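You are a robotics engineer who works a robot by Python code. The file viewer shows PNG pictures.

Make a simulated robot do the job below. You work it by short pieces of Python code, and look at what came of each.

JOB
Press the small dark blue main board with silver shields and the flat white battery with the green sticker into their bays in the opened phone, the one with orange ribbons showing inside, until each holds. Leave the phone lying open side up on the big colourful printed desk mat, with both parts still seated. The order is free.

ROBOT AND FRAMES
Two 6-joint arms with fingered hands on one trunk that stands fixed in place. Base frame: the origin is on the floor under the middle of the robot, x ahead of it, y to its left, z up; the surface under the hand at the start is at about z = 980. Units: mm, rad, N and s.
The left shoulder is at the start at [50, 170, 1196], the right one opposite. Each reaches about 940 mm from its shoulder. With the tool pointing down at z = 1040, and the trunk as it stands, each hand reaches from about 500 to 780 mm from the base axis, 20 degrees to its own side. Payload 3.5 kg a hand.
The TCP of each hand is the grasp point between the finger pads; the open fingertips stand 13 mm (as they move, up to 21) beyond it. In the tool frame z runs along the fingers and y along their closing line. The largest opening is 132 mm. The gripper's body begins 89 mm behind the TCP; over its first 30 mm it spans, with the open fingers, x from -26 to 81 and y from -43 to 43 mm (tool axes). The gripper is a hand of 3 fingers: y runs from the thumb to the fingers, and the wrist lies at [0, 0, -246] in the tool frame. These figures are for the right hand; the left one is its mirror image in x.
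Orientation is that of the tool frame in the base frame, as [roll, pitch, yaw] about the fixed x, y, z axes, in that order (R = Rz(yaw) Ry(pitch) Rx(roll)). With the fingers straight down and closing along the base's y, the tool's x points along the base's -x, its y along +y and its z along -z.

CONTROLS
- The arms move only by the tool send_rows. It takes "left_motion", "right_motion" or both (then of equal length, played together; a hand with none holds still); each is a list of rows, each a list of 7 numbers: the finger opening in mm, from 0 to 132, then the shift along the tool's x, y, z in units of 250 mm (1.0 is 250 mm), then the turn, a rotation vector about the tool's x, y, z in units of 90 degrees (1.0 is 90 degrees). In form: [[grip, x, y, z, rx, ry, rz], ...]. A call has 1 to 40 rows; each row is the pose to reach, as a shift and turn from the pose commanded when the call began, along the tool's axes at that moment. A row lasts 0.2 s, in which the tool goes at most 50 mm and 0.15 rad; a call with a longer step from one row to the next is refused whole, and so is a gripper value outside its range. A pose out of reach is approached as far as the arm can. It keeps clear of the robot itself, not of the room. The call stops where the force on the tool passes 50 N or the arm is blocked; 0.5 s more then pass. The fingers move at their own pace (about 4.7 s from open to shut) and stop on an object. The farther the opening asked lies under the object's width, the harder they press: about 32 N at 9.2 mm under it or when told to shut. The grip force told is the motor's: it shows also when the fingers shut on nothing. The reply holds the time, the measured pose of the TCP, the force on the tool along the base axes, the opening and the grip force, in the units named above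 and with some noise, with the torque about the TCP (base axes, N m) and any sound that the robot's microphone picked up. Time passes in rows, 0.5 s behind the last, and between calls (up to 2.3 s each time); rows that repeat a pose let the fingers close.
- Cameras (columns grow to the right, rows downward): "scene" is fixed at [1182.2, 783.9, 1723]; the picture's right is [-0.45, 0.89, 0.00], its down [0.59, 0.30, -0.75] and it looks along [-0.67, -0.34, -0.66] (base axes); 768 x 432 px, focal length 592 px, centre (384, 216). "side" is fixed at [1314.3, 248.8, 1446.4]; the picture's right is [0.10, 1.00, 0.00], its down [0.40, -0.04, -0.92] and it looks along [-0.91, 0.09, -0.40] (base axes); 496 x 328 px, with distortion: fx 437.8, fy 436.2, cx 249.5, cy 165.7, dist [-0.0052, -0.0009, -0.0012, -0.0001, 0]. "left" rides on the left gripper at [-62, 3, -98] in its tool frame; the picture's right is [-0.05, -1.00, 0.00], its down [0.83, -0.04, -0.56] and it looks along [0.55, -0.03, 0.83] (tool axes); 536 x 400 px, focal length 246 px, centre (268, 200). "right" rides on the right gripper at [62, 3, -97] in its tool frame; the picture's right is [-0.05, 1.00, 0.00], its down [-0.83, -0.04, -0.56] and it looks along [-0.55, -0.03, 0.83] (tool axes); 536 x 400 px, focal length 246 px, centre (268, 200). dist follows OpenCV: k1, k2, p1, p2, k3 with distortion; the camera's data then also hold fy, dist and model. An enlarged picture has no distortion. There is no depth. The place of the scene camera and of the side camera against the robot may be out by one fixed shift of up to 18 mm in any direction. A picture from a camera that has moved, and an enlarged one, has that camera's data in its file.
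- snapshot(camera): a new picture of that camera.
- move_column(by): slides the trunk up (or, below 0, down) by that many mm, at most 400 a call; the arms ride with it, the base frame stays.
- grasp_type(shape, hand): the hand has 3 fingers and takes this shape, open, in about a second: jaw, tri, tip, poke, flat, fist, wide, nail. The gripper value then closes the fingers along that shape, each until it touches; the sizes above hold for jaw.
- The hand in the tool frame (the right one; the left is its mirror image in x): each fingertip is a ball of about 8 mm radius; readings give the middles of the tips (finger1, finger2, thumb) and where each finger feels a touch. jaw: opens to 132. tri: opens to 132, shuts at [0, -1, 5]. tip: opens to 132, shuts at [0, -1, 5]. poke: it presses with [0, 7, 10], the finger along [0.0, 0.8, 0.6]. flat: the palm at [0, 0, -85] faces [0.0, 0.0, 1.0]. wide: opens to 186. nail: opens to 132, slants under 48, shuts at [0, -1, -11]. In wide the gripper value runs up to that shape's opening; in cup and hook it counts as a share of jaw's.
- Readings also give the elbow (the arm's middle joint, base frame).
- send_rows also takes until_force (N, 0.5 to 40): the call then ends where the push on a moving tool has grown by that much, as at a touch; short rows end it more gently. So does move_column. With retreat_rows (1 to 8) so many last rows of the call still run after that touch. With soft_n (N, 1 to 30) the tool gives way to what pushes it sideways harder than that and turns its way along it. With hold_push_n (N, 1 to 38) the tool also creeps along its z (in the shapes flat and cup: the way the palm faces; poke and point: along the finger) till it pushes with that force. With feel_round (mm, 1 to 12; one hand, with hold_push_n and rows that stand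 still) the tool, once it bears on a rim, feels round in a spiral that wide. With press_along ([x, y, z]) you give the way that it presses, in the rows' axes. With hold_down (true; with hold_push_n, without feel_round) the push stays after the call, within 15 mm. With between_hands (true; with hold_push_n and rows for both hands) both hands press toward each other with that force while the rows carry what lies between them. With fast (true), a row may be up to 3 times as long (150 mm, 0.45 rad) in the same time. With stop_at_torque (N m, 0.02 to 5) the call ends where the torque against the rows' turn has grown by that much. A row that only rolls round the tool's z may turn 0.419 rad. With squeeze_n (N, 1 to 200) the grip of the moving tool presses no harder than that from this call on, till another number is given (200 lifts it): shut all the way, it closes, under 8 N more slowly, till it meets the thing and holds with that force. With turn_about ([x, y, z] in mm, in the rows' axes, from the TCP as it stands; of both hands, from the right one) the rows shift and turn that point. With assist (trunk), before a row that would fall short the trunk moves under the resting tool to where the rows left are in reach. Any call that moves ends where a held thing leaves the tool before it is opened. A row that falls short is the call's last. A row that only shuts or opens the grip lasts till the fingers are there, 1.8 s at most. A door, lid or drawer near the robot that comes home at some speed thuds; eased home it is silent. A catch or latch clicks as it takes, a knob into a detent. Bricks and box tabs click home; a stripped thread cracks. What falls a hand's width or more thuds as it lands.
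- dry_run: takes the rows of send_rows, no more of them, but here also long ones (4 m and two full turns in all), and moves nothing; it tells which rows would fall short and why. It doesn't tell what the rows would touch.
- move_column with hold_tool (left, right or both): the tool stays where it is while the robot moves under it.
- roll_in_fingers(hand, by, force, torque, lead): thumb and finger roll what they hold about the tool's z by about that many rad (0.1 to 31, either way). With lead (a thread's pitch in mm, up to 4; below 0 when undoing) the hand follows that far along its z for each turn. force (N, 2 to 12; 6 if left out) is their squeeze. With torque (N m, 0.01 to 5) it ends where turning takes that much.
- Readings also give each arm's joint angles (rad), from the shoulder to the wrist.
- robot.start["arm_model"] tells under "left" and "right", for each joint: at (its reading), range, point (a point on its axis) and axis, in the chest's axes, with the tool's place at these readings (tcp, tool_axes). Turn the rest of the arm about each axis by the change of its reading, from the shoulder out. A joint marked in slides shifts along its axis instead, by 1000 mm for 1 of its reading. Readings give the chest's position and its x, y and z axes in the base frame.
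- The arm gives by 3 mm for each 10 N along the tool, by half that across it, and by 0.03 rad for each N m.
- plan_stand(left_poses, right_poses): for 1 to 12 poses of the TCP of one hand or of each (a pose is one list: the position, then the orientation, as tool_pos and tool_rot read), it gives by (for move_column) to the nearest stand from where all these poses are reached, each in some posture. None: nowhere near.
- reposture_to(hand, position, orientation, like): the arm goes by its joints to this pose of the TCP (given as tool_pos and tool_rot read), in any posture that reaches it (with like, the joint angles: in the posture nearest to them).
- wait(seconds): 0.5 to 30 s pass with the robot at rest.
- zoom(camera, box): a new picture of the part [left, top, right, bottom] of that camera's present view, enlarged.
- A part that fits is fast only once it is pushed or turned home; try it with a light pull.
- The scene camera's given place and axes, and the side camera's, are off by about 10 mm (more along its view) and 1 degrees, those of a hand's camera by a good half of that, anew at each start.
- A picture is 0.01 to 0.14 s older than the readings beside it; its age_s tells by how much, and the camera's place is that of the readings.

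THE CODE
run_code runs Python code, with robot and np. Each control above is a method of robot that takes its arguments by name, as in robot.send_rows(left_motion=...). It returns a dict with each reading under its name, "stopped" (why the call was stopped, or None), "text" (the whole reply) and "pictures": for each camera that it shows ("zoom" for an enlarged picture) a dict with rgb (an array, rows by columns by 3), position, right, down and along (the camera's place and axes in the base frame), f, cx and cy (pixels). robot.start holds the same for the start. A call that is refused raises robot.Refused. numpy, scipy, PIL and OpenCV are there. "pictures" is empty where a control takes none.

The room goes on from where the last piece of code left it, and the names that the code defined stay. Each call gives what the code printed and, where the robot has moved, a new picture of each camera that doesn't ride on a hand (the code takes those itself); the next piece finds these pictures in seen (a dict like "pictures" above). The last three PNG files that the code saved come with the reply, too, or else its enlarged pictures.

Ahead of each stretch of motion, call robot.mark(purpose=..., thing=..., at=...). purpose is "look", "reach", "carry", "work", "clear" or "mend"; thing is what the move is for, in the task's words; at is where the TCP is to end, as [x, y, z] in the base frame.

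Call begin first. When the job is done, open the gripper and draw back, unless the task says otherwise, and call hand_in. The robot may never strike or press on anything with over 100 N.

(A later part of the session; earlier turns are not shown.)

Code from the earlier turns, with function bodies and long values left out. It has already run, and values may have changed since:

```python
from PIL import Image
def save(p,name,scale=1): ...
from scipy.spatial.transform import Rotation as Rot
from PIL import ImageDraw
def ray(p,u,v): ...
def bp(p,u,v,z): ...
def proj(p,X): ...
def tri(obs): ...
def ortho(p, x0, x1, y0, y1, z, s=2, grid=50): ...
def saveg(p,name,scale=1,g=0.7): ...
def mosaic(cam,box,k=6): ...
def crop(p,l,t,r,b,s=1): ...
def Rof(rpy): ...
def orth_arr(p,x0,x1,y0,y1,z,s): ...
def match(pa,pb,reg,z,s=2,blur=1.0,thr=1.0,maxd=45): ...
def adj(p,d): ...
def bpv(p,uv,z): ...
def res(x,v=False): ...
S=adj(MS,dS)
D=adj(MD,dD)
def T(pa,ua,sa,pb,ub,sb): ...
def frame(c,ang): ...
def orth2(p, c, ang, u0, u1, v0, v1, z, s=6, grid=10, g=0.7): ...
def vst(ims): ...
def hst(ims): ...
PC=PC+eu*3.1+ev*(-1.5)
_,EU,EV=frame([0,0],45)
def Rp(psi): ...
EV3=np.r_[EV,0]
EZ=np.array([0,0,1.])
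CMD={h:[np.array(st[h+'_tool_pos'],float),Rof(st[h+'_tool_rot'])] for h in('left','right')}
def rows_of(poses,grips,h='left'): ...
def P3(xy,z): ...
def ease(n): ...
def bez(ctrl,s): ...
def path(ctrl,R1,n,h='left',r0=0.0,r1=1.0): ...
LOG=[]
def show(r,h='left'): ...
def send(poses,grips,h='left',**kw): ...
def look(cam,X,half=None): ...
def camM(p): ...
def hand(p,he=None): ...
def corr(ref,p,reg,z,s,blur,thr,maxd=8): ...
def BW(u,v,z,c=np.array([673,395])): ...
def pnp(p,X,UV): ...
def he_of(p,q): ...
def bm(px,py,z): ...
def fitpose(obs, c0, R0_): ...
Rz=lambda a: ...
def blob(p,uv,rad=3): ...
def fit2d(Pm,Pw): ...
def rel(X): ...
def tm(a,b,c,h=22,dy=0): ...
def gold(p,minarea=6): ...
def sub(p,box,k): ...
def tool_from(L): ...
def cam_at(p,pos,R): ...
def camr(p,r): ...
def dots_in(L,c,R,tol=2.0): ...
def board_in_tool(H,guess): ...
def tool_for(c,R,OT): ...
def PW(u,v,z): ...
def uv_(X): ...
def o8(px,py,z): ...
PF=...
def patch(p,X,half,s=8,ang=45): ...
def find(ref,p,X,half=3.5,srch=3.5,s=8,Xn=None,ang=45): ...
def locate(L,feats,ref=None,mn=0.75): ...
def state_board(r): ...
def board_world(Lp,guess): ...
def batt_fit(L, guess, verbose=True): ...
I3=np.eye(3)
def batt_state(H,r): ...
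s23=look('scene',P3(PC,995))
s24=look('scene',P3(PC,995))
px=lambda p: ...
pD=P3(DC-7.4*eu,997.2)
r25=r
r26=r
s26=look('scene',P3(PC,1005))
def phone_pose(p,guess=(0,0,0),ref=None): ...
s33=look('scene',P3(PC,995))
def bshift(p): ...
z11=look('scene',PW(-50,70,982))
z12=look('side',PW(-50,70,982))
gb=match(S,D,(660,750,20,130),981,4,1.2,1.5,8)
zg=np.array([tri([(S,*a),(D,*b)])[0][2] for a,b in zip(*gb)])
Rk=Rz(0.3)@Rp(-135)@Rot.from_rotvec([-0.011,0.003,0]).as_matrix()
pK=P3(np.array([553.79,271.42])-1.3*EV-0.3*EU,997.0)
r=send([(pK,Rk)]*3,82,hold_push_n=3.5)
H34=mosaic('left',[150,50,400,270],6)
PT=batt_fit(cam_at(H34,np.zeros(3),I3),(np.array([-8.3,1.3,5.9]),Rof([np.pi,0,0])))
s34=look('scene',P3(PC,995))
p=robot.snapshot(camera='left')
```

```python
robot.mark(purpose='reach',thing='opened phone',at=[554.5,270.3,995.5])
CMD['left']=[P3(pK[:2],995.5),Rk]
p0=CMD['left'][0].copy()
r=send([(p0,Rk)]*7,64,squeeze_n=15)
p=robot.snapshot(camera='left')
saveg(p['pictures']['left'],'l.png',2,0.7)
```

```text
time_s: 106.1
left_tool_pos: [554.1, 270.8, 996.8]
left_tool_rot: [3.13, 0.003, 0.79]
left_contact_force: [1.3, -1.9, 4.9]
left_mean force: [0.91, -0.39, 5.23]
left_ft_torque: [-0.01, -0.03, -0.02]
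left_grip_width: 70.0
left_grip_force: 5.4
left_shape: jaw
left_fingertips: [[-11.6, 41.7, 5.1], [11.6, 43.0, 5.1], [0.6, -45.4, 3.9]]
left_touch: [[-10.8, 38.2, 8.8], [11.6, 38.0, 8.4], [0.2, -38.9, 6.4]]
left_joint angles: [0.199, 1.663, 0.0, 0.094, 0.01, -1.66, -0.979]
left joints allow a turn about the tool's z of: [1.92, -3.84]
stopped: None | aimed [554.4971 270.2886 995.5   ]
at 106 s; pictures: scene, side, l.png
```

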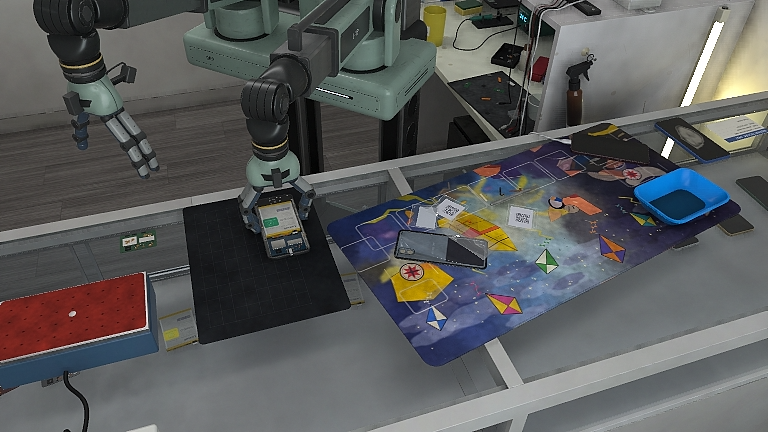

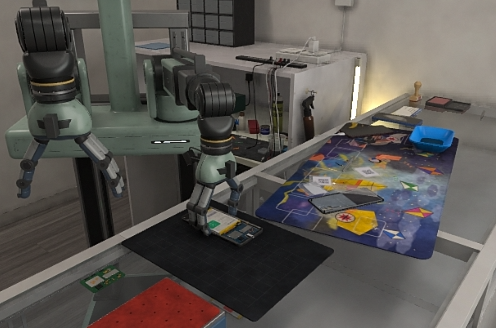

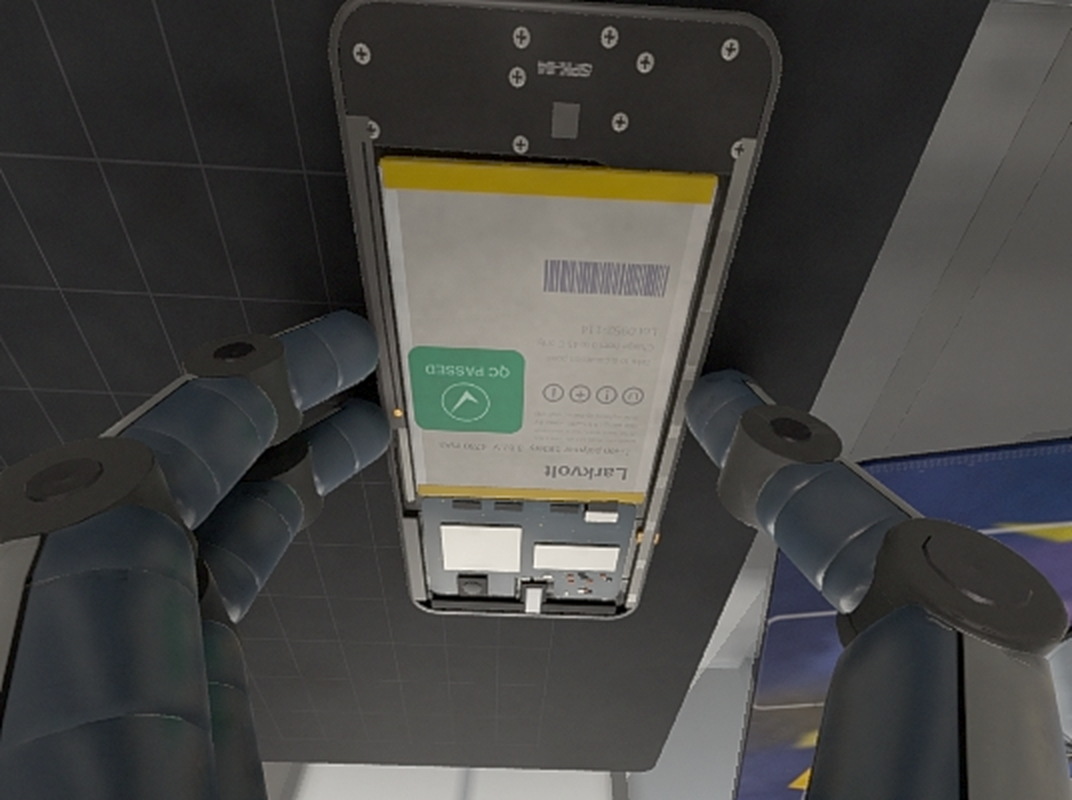

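```python
r=robot.wait(seconds=1.0); LOG.append(r); show(r)
```

```text
time_s: 107.1
left_tool_pos: [554.1, 270.8, 996.8]
left_tool_rot: [3.13, 0.003, 0.79]
left_contact_force: [0.7, 0.4, 5.3]
left_mean force: [1.12, -0.61, 5.06]
left_ft_torque: [-0.06, -0.05, 0.01]
left_grip_width: 70.0
left_grip_force: 5.5
left_shape: jaw
left_fingertips: [[-11.6, 41.7, 5.1], [11.6, 43.0, 5.1], [0.6, -45.4, 3.9]]
left_touch: [[-11.5, 38.1, 9.2], [12.1, 38.5, 7.4], [-0.1, -38.6, 7.0]]
left_joint angles: [0.199, 1.663, 0.0, 0.094, 0.01, -1.66, -0.979]
at 107 s; pictures: scene, side
```

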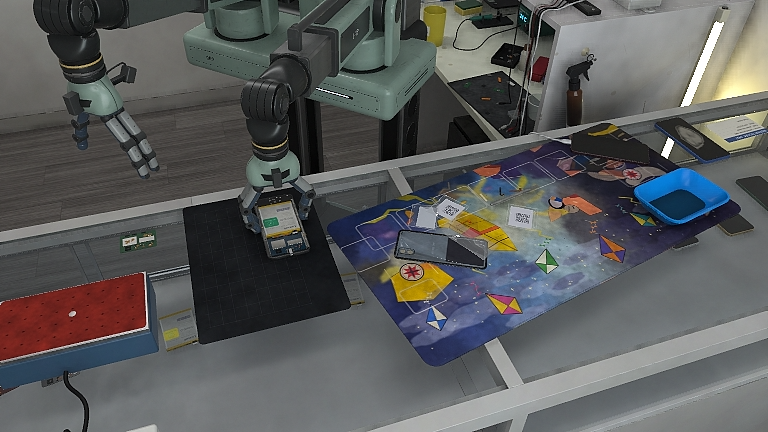

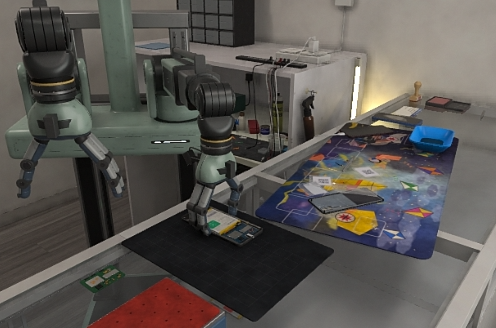

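```python
print(PT)
H=mosaic('left',[150,50,400,270])
names=[k for k in globals() if not k.startswith('_')]
print(names[-80:])
```

```text
(array([-8.5684,  1.871 ,  5.4726]), array([[ 1.    , -0.0003, -0.0044],
       [-0.0003, -1.    ,  0.0051],
       [-0.0044, -0.0051, -1.    ]]))
['r20', 'H20', 'L20p', 'c20', 'R20', 's20', 'd20', 'Rq', 'r21', 'd21', 'r22', 'H22', 'L22p', 'c22', 'R22', 's22', 'Rk', 'pK', 'zz', 'ss', 'r23', 's23', 'h23', 'H23', 'L23p', 'c23', 'R23', 'd23', 'r_', 'r24', 's24', 'h24', 'DC', 'DA', 'pD', 'RD', 'r25', 'H25', 'PT', 'd25', 'p1', 'Rn0', 'r26', 's26', 'd26', 'H26', 'r27', 's27', 'H27', 'r28', 's28', 'd28', 'H28', 'r29', 's29', 'd29', 'H29', 's30', 'r31', 's31', 'd31', 'H31', 's32', 'd32', 'H32', 'r33', 'phone_pose', 's33', 'bshift', 'p', 'z11', 'z12', 'gb', 'zg', 'r34', 'H34', 's34', 'inspect', 'f', 'H']
at 107 s; pictures: 894_zoom.png, 895_zoom.png, 896_zoom.png
```

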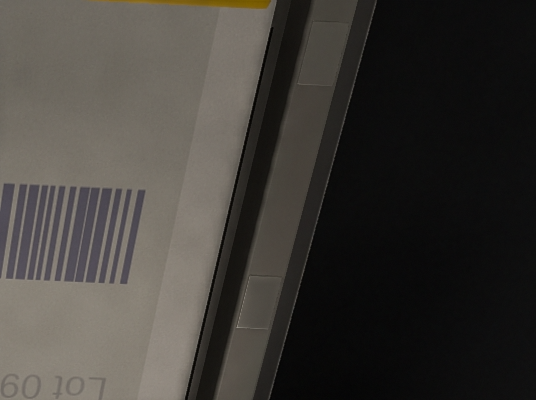

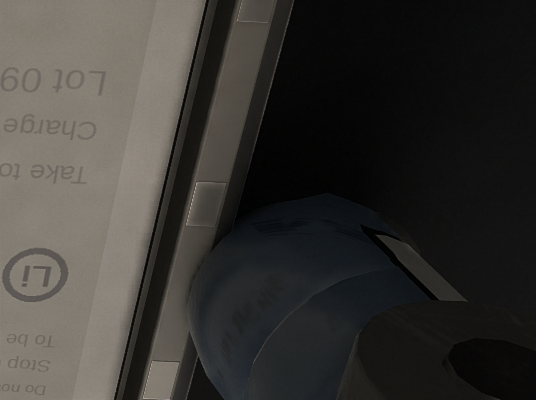

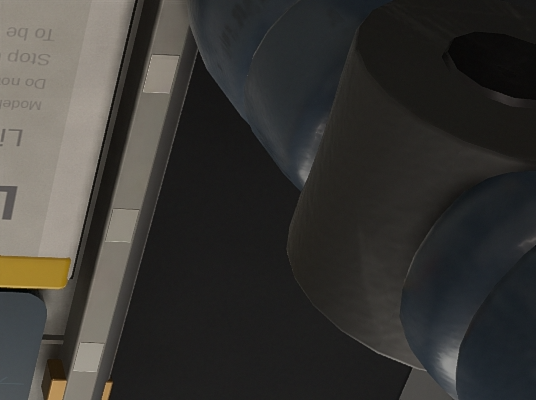

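```python
H35=H
for nm in ('H25','H26','H34','H35'):
    try:
        c,R=batt_fit(cam_at(globals()[nm],np.zeros(3),I3),PT); print(nm,c,Rot.from_matrix(R@np.diag([1,-1,-1])).as_rotvec()*57.3)
    except Exception as e: print(nm,e)
PT35=(c,R)
print(r25['time_s'],r26['time_s'])
```

```text
centre [-9.3996  0.6148 18.6716] rpy deg [-179.5443    0.4713    0.5454] rms mm 0.022751547157011793
centre [-9.3142  0.5259 18.9027] rpy deg [-178.945     0.6148    0.3882] rms mm 0.039393292434247794
n 38
H25 [-9.3142  0.5259 18.9027] [1.053  0.6184 0.3825]
centre [-9.4     1.4311 13.9784] rpy deg [175.785    1.6207   1.9855] rms mm 0.10067345590444231
centre [-8.6407  0.7375 16.5333] rpy deg [-179.7668    0.2086    0.3529] rms mm 0.04189897018864825
n 212
H26 [-8.6407  0.7375 16.5333] [0.2326 0.2093 0.3525]
centre [-8.5682  1.8714  5.4751] rpy deg [-179.6943    0.2473   -0.0145] rms mm 0.03764316995660414
centre [-8.5658  1.8705  5.4769] rpy deg [-179.7106    0.2631   -0.0155] rms mm 0.03732227781863195
n 247
H34 [-8.5658  1.8705  5.4769] [ 0.2894  0.263  -0.0161]
centre [-8.2803  0.3678  5.6247] rpy deg [-179.6129    0.1559   -0.0571] rms mm 0.031908749464727354
centre [-8.2618  0.3561  5.6685] rpy deg [-179.6524    0.224    -0.0335] rms mm 0.02749957010153301
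n 232
H35 [-8.2618  0.3561  5.6685] [ 0.3477  0.2239 -0.0342]
74.7 81.5
at 107 s; pictures: none, as the robot has not moved
```

```python
robot.mark(purpose='carry',thing='opened phone',at=[float(v) for v in pD])
p0=CMD['left'][0].copy()
zs=[0.5,1.1,1.7,2.3,2.8,2.8,2.8]
r36=send([(p0+EZ*z,Rk) for z in zs],64)
H36=mosaic('left',[150,50,400,270])
c,R=batt_fit(cam_at(H36,np.zeros(3),I3),PT35); print(c,Rot.from_matrix(R@np.diag([1,-1,-1])).as_rotvec()*57.3)
d36=look('side',P3(PC,987)); saveg(d36,'d.png',2,0.7)
```

```text
time_s: 108.6
left_tool_pos: [554.5, 271.3, 996.6]
left_tool_rot: [3.131, 0.004, 0.79]
left_contact_force: [1.1, -0.7, 1.2]
left_mean force: [1.25, -1.16, 1.05]
left_ft_torque: [-0.05, -0.01, 0.02]
left_grip_width: 69.4
left_grip_force: 5.3
left_shape: jaw
left_fingertips: [[-11.6, 41.7, 5.1], [11.6, 42.1, 4.7], [0.6, -45.4, 3.9]]
left_touch: [[-11.1, 36.4, 8.7], [11.4, 36.4, 7.4], [-0.1, -38.9, 8.5]]
left_joint angles: [0.201, 1.667, 0.0, 0.096, 0.009, -1.665, -0.979]
left joints allow a turn about the tool's z of: [1.92, -3.84]
stopped: None | aimed [554.4971 270.2886 998.3   ]
centre [-8.4256  0.3947  6.8112] rpy deg [-179.7697    0.289    -0.0292] rms mm 0.04253302251475806
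centre [-8.4311  0.3947  6.808 ] rpy deg [-179.7902    0.3068   -0.0283] rms mm 0.037331850262827954
n 244
[-8.4311  0.3947  6.808 ] [ 0.2099  0.3068 -0.0289]
at 109 s; pictures: scene, side, d.png
```

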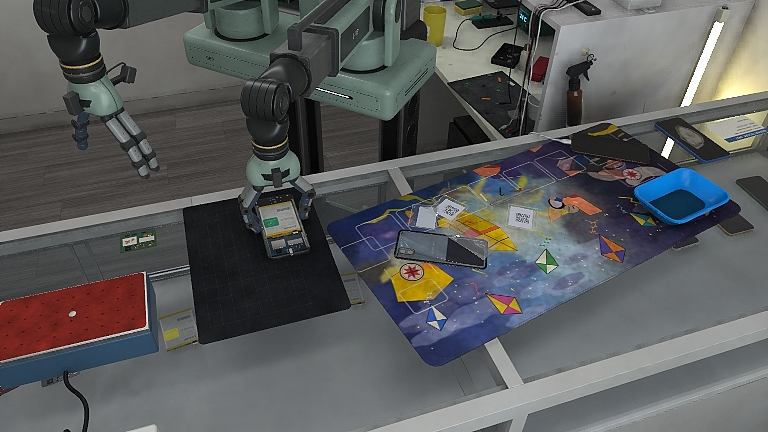

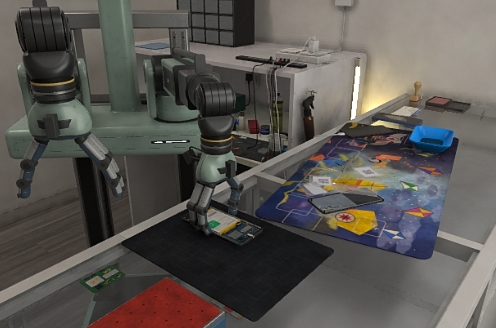

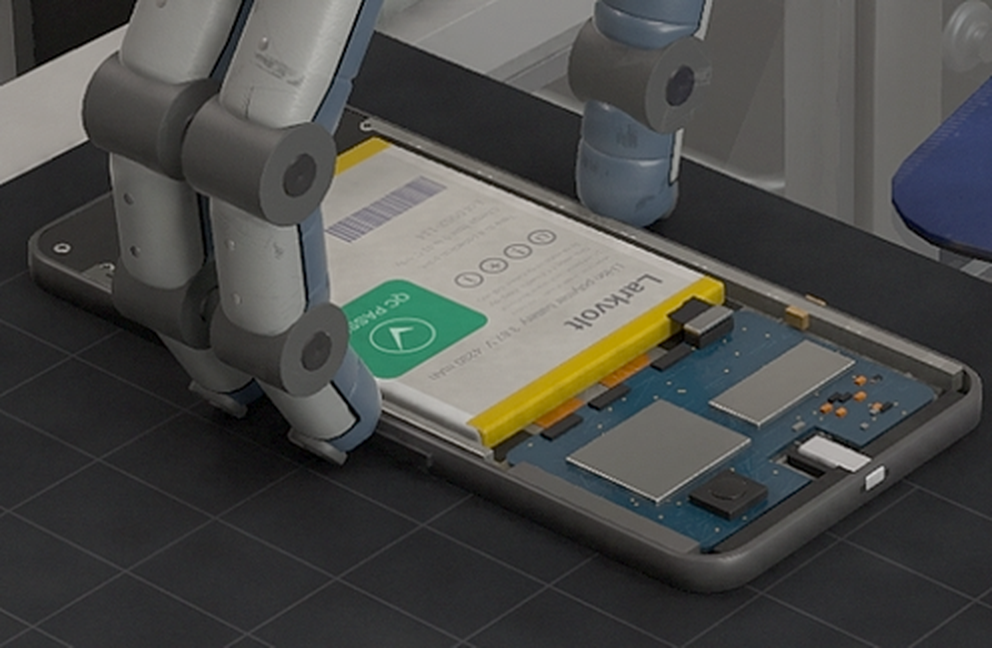

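```python
im=orth2(S,PC,45,-160,400,-160,460,982.95,s=2,grid=40,g=0.65)
d=ImageDraw.Draw(im,'RGBA')
def px(X,u0=-160,v1=460,s=2):
    q=uv_(np.array([X[0],X[1],0])); return ((q[0]-u0)*s,(v1-q[1])*s)
d.line([px((50+699*np.cos(a),170+699*np.sin(a))) for a in np.linspace(0,1.3,60)],fill=(255,0,0,255))
im.save('map.png')
im2=orth2(S,PC,45,-130,120,20,220,982.95,s=5,grid=20,g=0.6); im2.save('map2.png')
```

```text
at 109 s; pictures: map.png, map2.png
```

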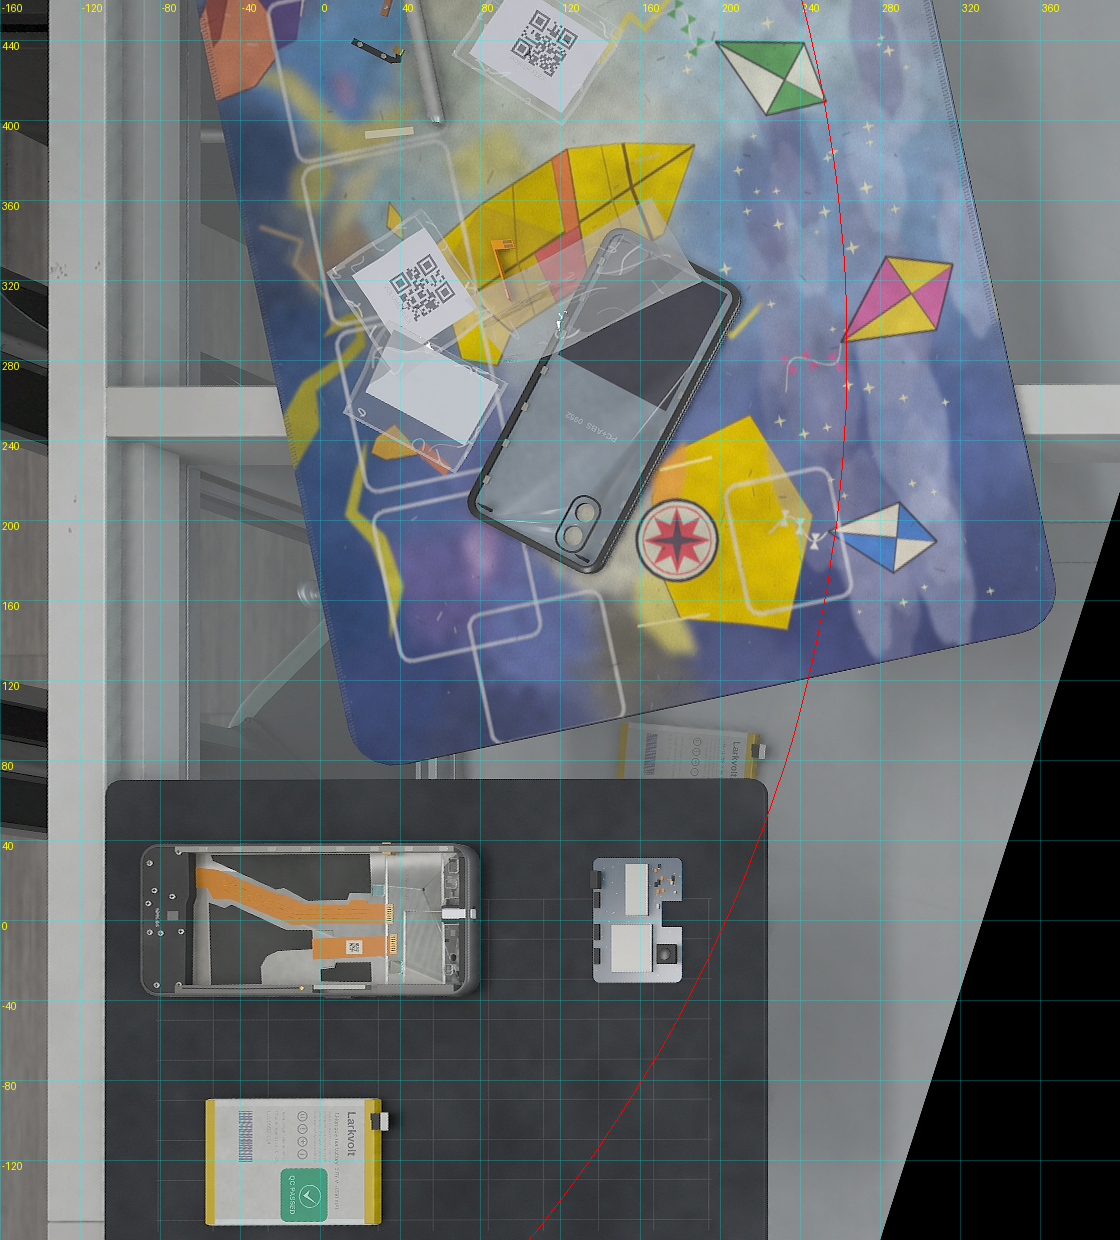

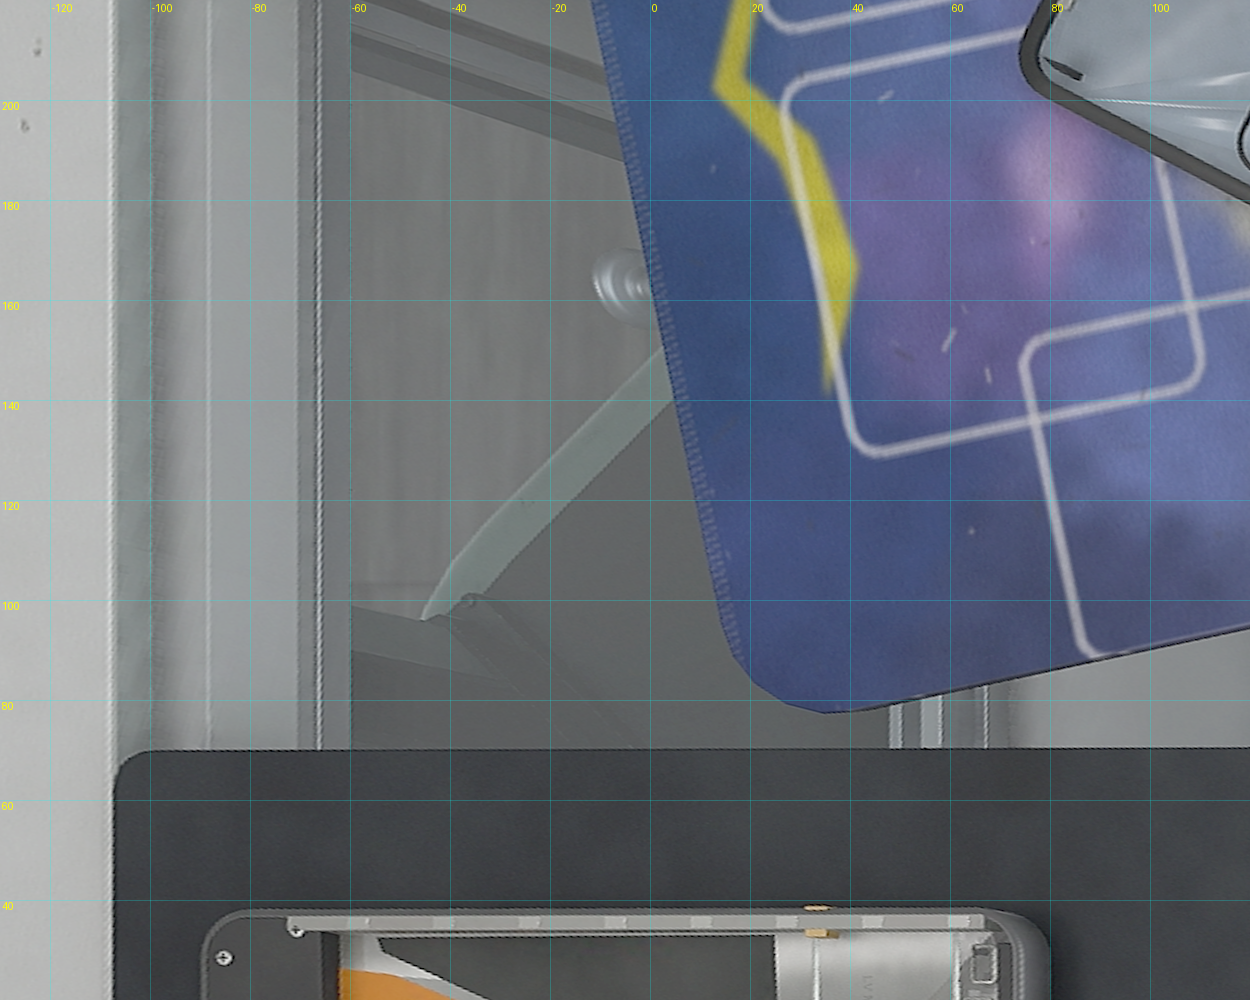

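```python
ims=[]
for X in (PW(224,60,982),PW(362,160,982),PW(35,78,982),PW(-30,70,982)):
    z=look('side',X); q=proj(z,X)
    a=(255*(np.asarray(z['rgb'])/255.)**0.5).astype(np.uint8)
    im=Image.fromarray(a).crop((int(q[0]-100),int(q[1]-60),int(q[0]+100),int(q[1]+60))).resize((800,480),Image.BICUBIC)
    print(np.linalg.norm(proj(z,X+EZ)-q)*4,'px per mm height')
    ims.append(im)
W=Image.new('RGB',(1600,960))
for i,im in enumerate(ims): W.paste(im,((i%2)*800,(i//2)*480))
W.save('edges.png')
```

```text
10.821540586713681 px per mm height
11.002220362941971 px per mm height
9.73764366158139 px per mm height
9.477737140484614 px per mm height
at 109 s; pictures: edges.png
```

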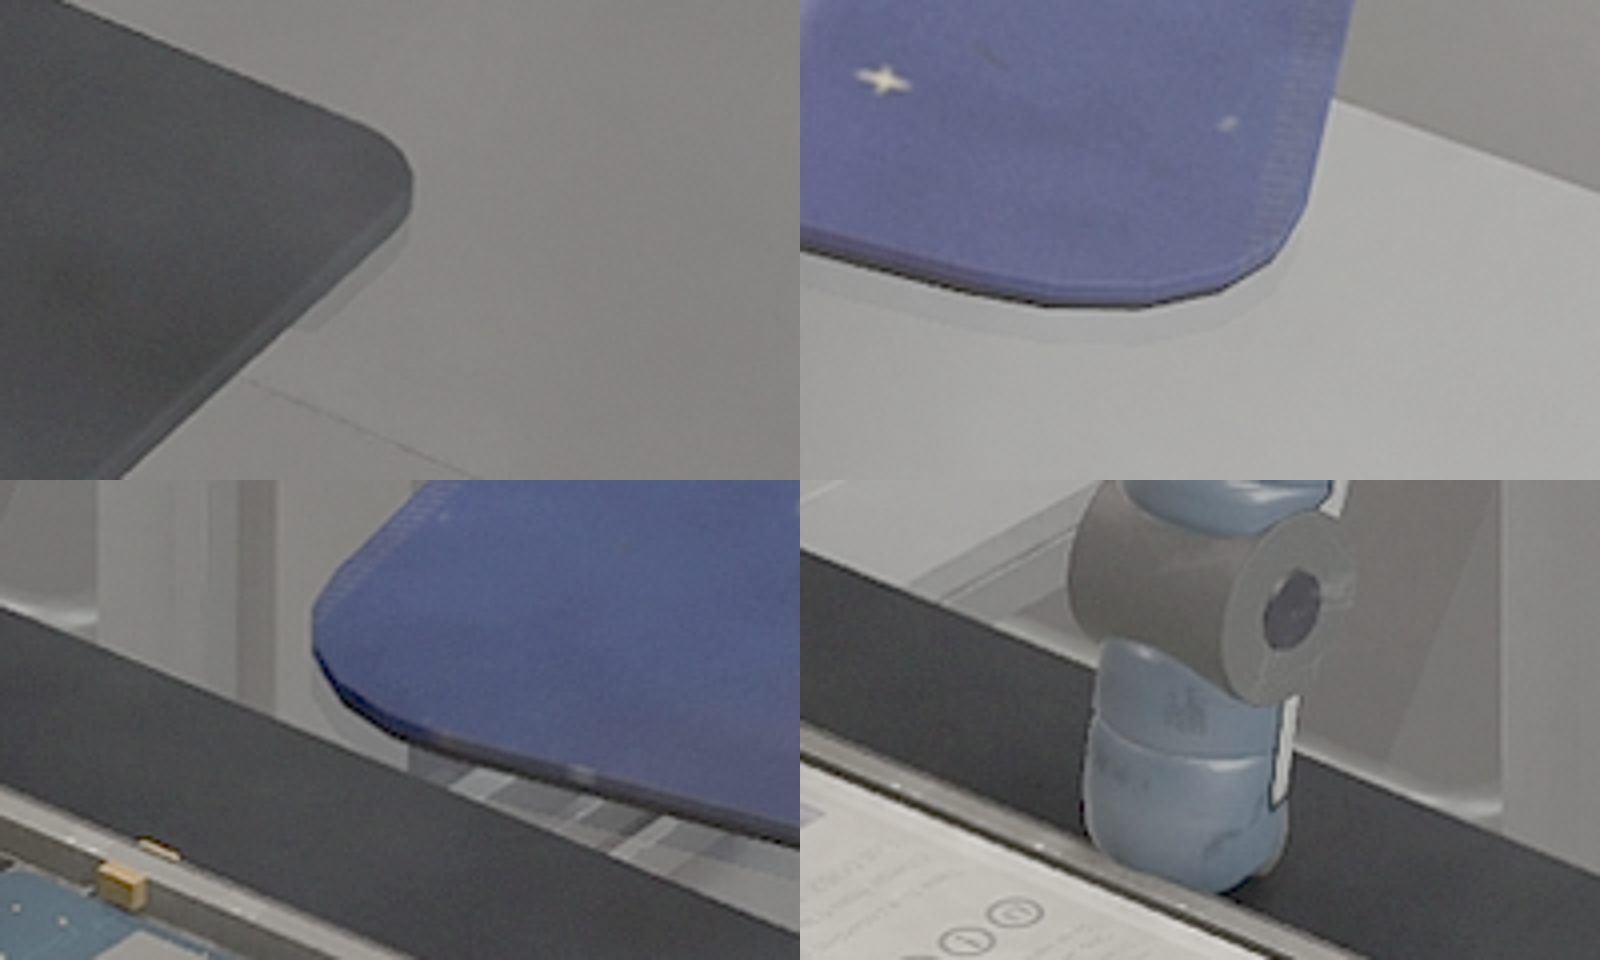

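```python
pE=PW(-15.5,128,997.2)
robot.mark(purpose='carry',thing='opened phone',at=[float(v) for v in pE])
p0=CMD['left'][0].copy(); pa=P3(p0[:2],997.2)
n=28
w=np.minimum(1,np.minimum((np.arange(n)+0.7)/2.5,(n-np.arange(n)-0.3)/2.5)); s=np.cumsum(w)/w.sum()
poses=[(p0-EZ*0.4,Rk),(pa,Rk)]+[(pa+(pE-pa)*x,Rk) for x in s]
print(robot.dry_run(left_motion=rows_of(poses,75))['text'])
r37=send(poses,75,until_force=8)
H37=mosaic('left',[150,50,400,270])
c,R=batt_fit(cam_at(H37,np.zeros(3),I3),PT35); print(c,Rot.from_matrix(R@np.diag([1,-1,-1])).as_rotvec()*57.3)
X=np.array(r37['left_tool_pos'])-EZ*8
d37=look('side',X); saveg(d37,'d.png',2,0.7)
s37=look('scene',X); saveg(s37,'s.png',1.5,0.7)
saveg(robot.snapshot(camera='left')['pictures']['left'],'l.png',2,0.7)
```

```text
every row is in reach
left fingertips at the last pose, as now bent (base frame): [[478.0, 318.0, 992.0], [495.0, 335.0, 992.0], [424.0, 388.0, 992.0]]
time_s: 115.5
left_tool_pos: [456.1, 356.7, 996.0]
left_tool_rot: [3.131, 0.004, 0.79]
left_contact_force: [1.0, -1.0, 0.8]
left_ft_torque: [0.0, -0.01, -0.04]
left_grip_width: 74.8
left_grip_force: 0.1
left_shape: jaw
left_fingertips: [[-11.9, 45.6, 4.8], [12.4, 45.4, 5.0], [0.1, -47.5, 3.7]]
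left_touch: [-, [11.8, 38.6, 6.6], -]
left_joint angles: [0.435, 1.676, 0.0, 0.03, 0.009, -1.676, -1.215]
left joints allow a turn about the tool's z of: [1.745, -4.189]
stopped: None | aimed [457.2609 356.7687 997.2   ]
centre [-8.0941  1.3285  5.4459] rpy deg [-179.3255    1.8886    1.4   ] rms mm 0.0440743840071424
centre [-8.1036  1.3219  5.4353] rpy deg [-179.3415    1.8871    1.4123] rms mm 0.03975729097708882
n 266
[-8.1036  1.3219  5.4353] [0.6352 1.8953 1.4014]
at 115 s; pictures: scene, side, d.png, s.png, l.png
```

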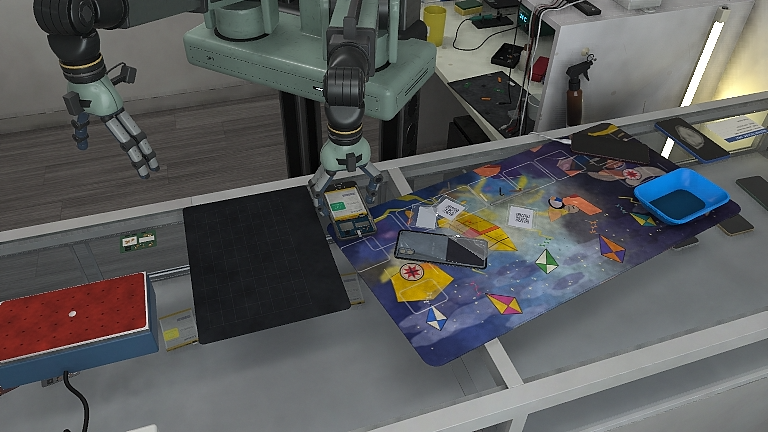

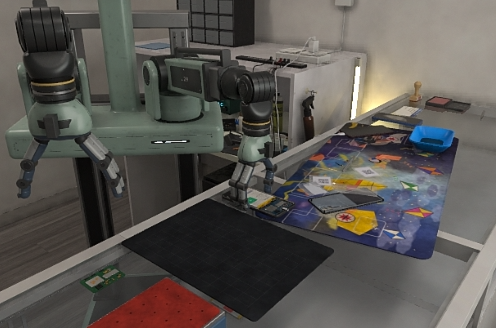

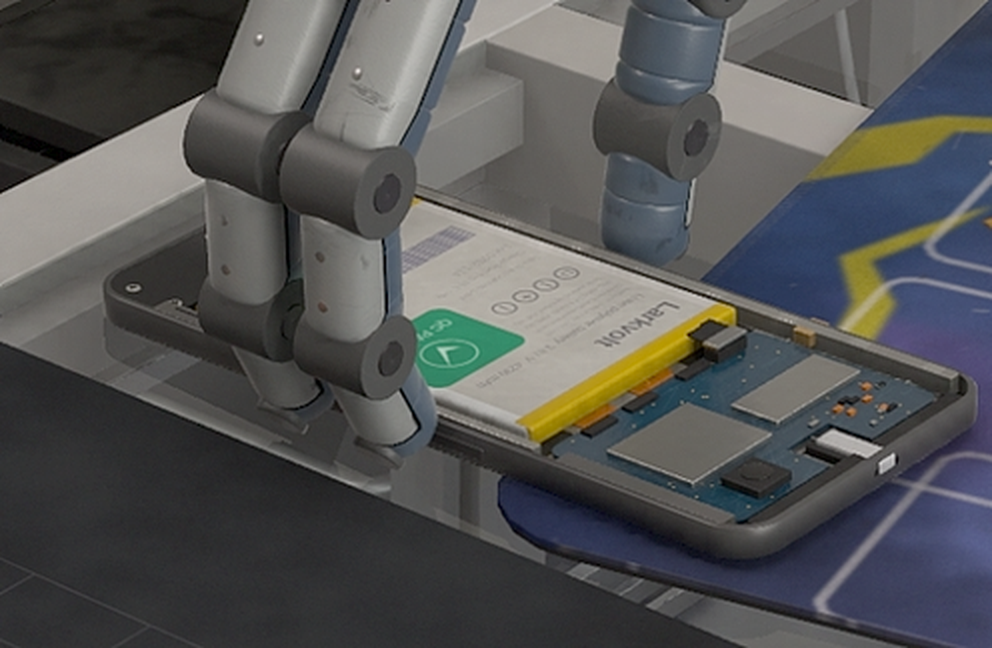

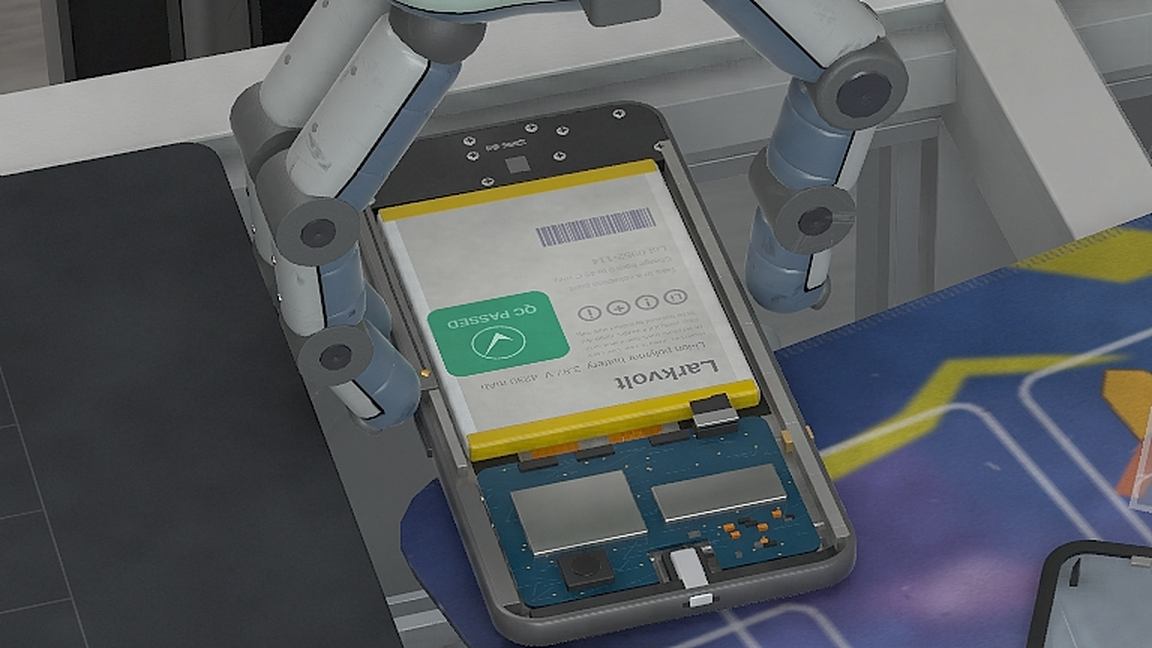

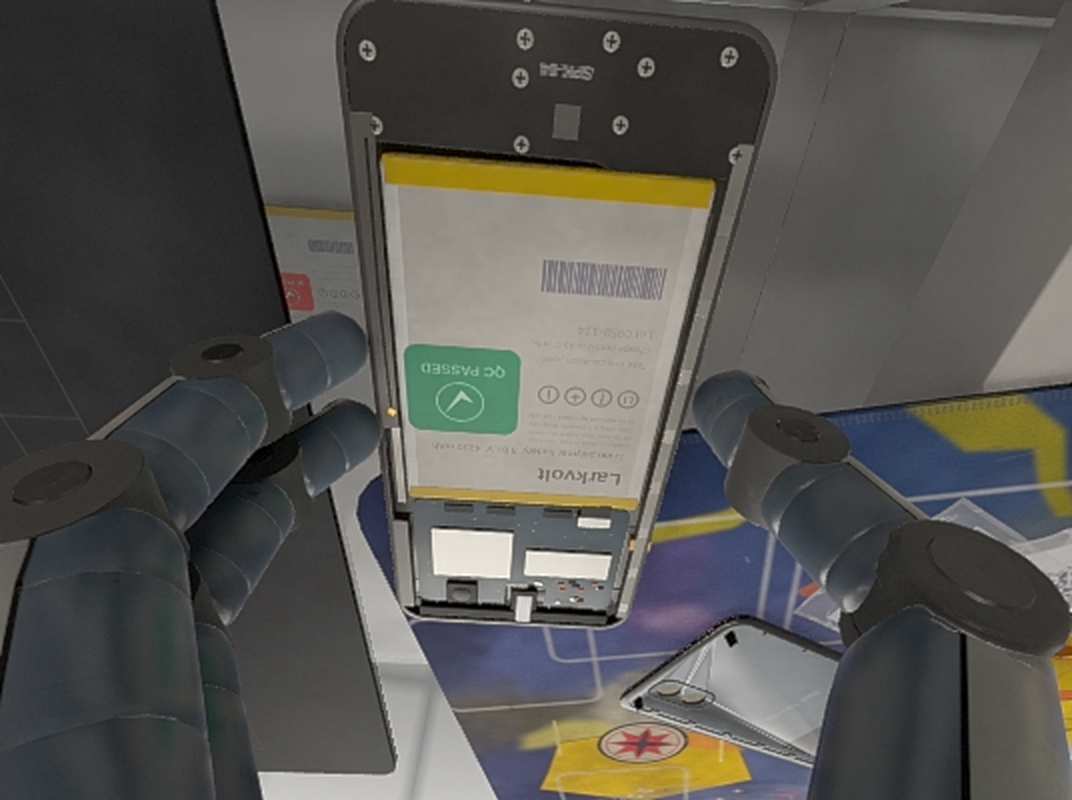

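```python
p0=CMD['left'][0].copy(); pG=p0-EV3*0.8-EZ*2.7
robot.mark(purpose='reach',thing='opened phone',at=[float(v) for v in pG])
r38=send([(p0+(pG-p0)*x,Rk) for x in (0.35,0.7,1.0)],75)
H38=mosaic('left',[150,50,400,270])
c,R=batt_fit(cam_at(H38,np.zeros(3),I3),(c-np.array([0,0,2.]),R)); print(c,Rot.from_matrix(R@np.diag([1,-1,-1])).as_rotvec()*57.3)
X=np.array(r38['left_tool_pos'])-EZ*8
d38=look('side',X); saveg(d38,'d.png',2,0.7)
```

```text
time_s: 116.4
left_tool_pos: [454.7, 355.5, 994.8]
left_tool_rot: [3.131, 0.003, 0.79]
left_contact_force: [0.8, 0.4, 2.0]
left_ft_torque: [-0.03, -0.05, -0.01]
left_grip_width: 75.4
left_grip_force: 0.1
left_shape: jaw
left_fingertips: [[-11.9, 45.6, 4.8], [11.7, 45.5, 5.9], [0.1, -47.5, 3.7]]
left_touch: [-, [12.2, 41.9, 9.6], -]
left_joint angles: [0.433, 1.672, 0.0, 0.028, 0.009, -1.672, -1.211]
left joints allow a turn about the tool's z of: [1.745, -4.189]
stopped: None | aimed [457.8265 356.2031 994.5   ]
centre [-7.3852  0.6993  3.9743] rpy deg [-179.3258    1.9135    1.4858] rms mm 0.03770199451893028
centre [-7.3951  0.6993  3.9697] rpy deg [-179.3535    1.9461    1.4963] rms mm 0.035868843149721184
n 217
[-7.3951  0.6993  3.9697] [0.6211 1.9546 1.4853]
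at 116 s; pictures: scene, side, d.png
```

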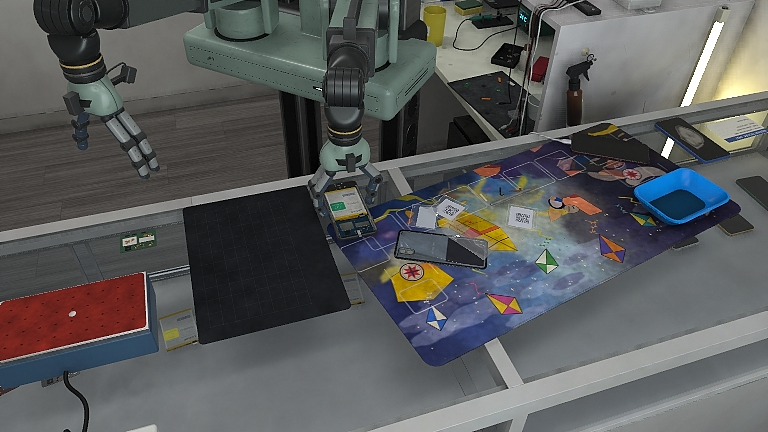

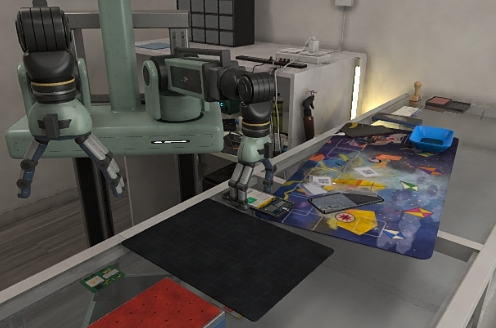

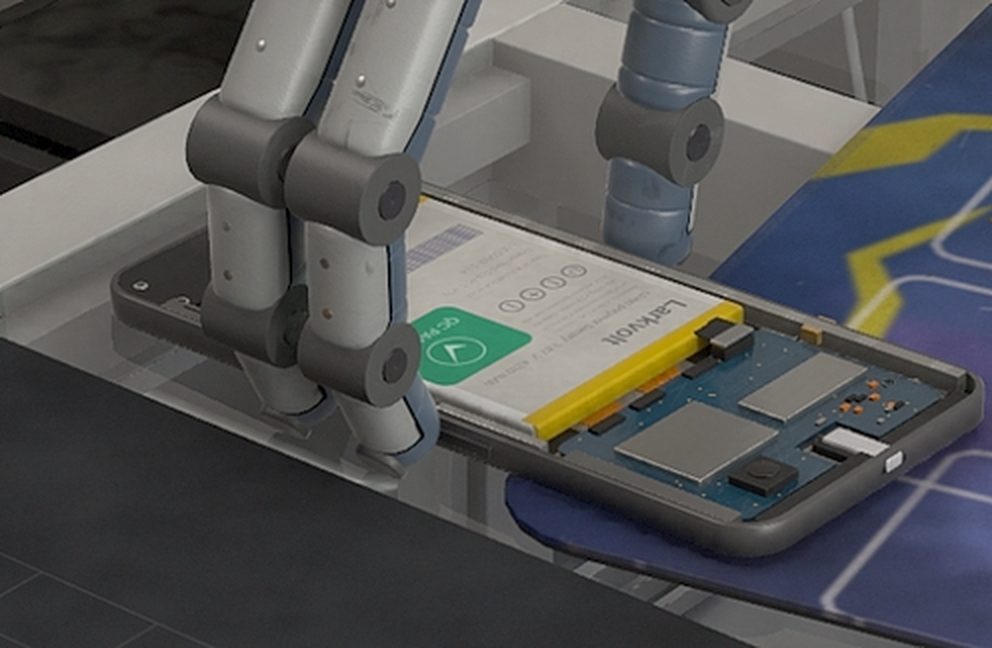

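```python
p0=CMD['left'][0].copy(); pG=p0-EZ*0.9
robot.mark(purpose='reach',thing='opened phone',at=[float(v) for v in pG])
r39=send([(pG,Rk)]*7,[75]+[64]*6,squeeze_n=15)
H39=mosaic('left',[150,50,400,270])
c,R=batt_fit(cam_at(H39,np.zeros(3),I3),(c,R)); print(c,Rot.from_matrix(R@np.diag([1,-1,-1])).as_rotvec()*57.3); PT39=(c,R)
X=np.array(r39['left_tool_pos'])-EZ*8
d39=look('side',X); saveg(d39,'d.png',2,0.7)
```

```text
time_s: 118.3
left_tool_pos: [454.9, 355.6, 994.6]
left_tool_rot: [3.13, 0.004, 0.79]
left_contact_force: [0.2, -0.2, 1.9]
left_mean force: [0.45, -0.83, 2.29]
left_ft_torque: [-0.07, -0.05, -0.01]
left_grip_width: 70.0
left_grip_force: 14.9
left_shape: jaw
left_fingertips: [[-12.2, 43.7, 5.5], [11.8, 42.6, 5.1], [0.3, -44.1, 3.4]]
left_touch: [[-10.5, 37.2, 6.4], [11.8, 39.2, 6.7], [-0.4, -38.6, 3.5]]
left_joint angles: [0.435, 1.672, 0.0, 0.028, 0.01, -1.67, -1.213]
left joints allow a turn about the tool's z of: [1.745, -4.189]
stopped: None | aimed [457.8265 356.2031 993.6   ]
centre [-7.5578  0.7592  3.701 ] rpy deg [-179.1973    1.8955    1.3594] rms mm 0.031740577511643414
centre [-7.5546  0.7569  3.7148] rpy deg [-179.2176    1.9156    1.3648] rms mm 0.03558651369081271
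n 245
[-7.5546  0.7569  3.7148] [0.7596 1.925  1.3517]
at 118 s; pictures: scene, side, d.png
```

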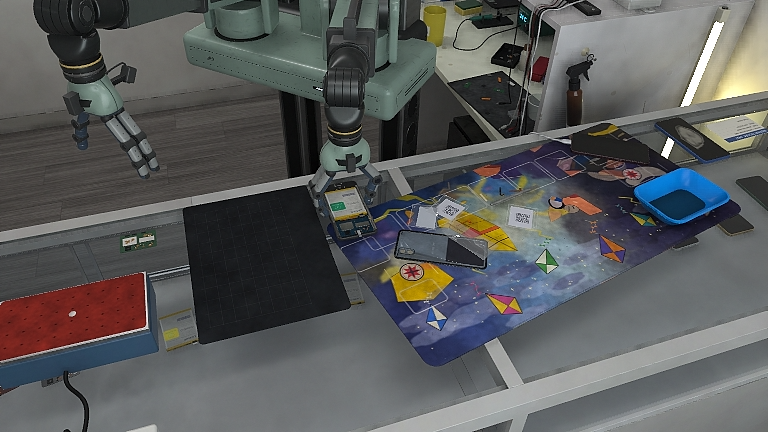

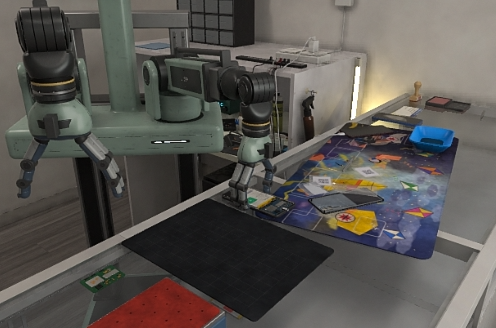

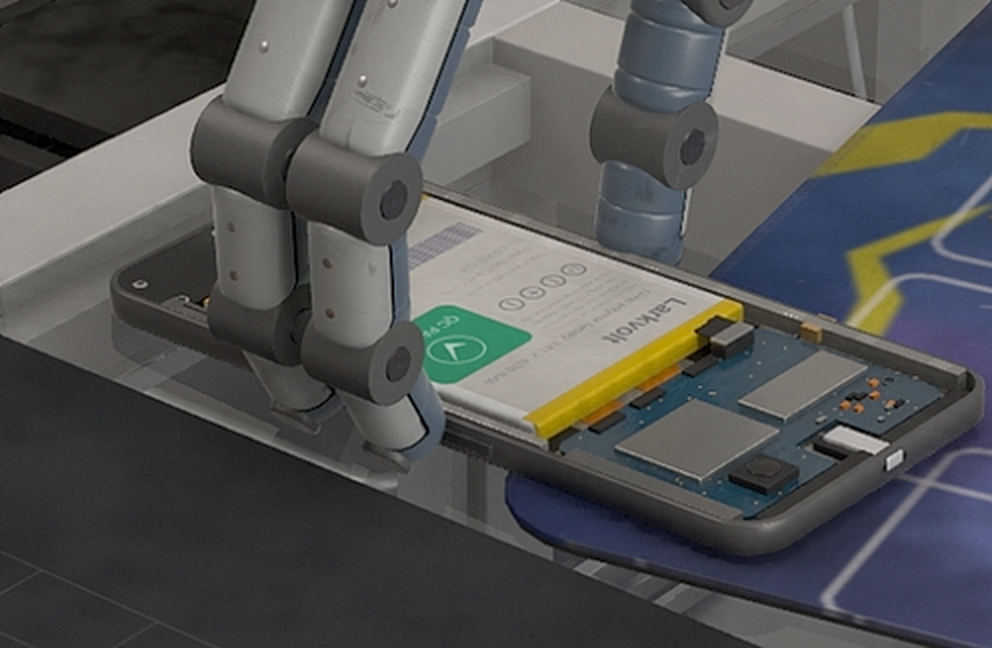

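```python
robot.mark(purpose='carry',thing='opened phone',at=[float(v) for v in pD])
p0=CMD['left'][0].copy()
r40=send([(p0+EZ*z,Rk) for z in (1,2.5,5,8,10)],64)
H40=mosaic('left',[150,50,400,270])
c,R=batt_fit(cam_at(H40,np.zeros(3),I3),PT39); print(c,Rot.from_matrix(R@np.diag([1,-1,-1])).as_rotvec()*57.3); PT40=(c,R)
X=np.array(r40['left_tool_pos'])-EZ*8
d40=look('side',X); saveg(d40,'d.png',2,0.7)
```

```text
time_s: 119.9
left_tool_pos: [457.3, 355.9, 1001.9]
left_tool_rot: [3.131, 0.004, 0.79]
left_contact_force: [-0.7, -0.6, -0.5]
left_ft_torque: [0.01, -0.01, 0.01]
left_grip_width: 63.6
left_grip_force: 3.1
left_shape: jaw
left_fingertips: [[-11.6, 39.7, 5.8], [12.4, 39.9, 5.1], [-0.4, -40.2, 4.0]]
left_touch: [[-7.5, 39.5, 13.8], [13.7, 39.2, 13.5], [0.2, -34.2, 5.2]]
left_joint angles: [0.433, 1.689, 0.0, 0.03, 0.009, -1.689, -1.211]
left joints allow a turn about the tool's z of: [1.745, -4.189]
stopped: None | aimed [ 457.8265  356.2031 1003.6   ]
centre [-7.1197  4.5606  7.6255] rpy deg [-173.7618    1.8053    0.727 ] rms mm 0.038248262780813246
centre [-7.1205  4.561   7.6304] rpy deg [-173.7662    1.8176    0.7261] rms mm 0.027843942901432276
n 258
[-7.1205  4.561   7.6304] [6.2222 1.8554 0.6265]
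at 120 s; pictures: scene, side, d.png
```

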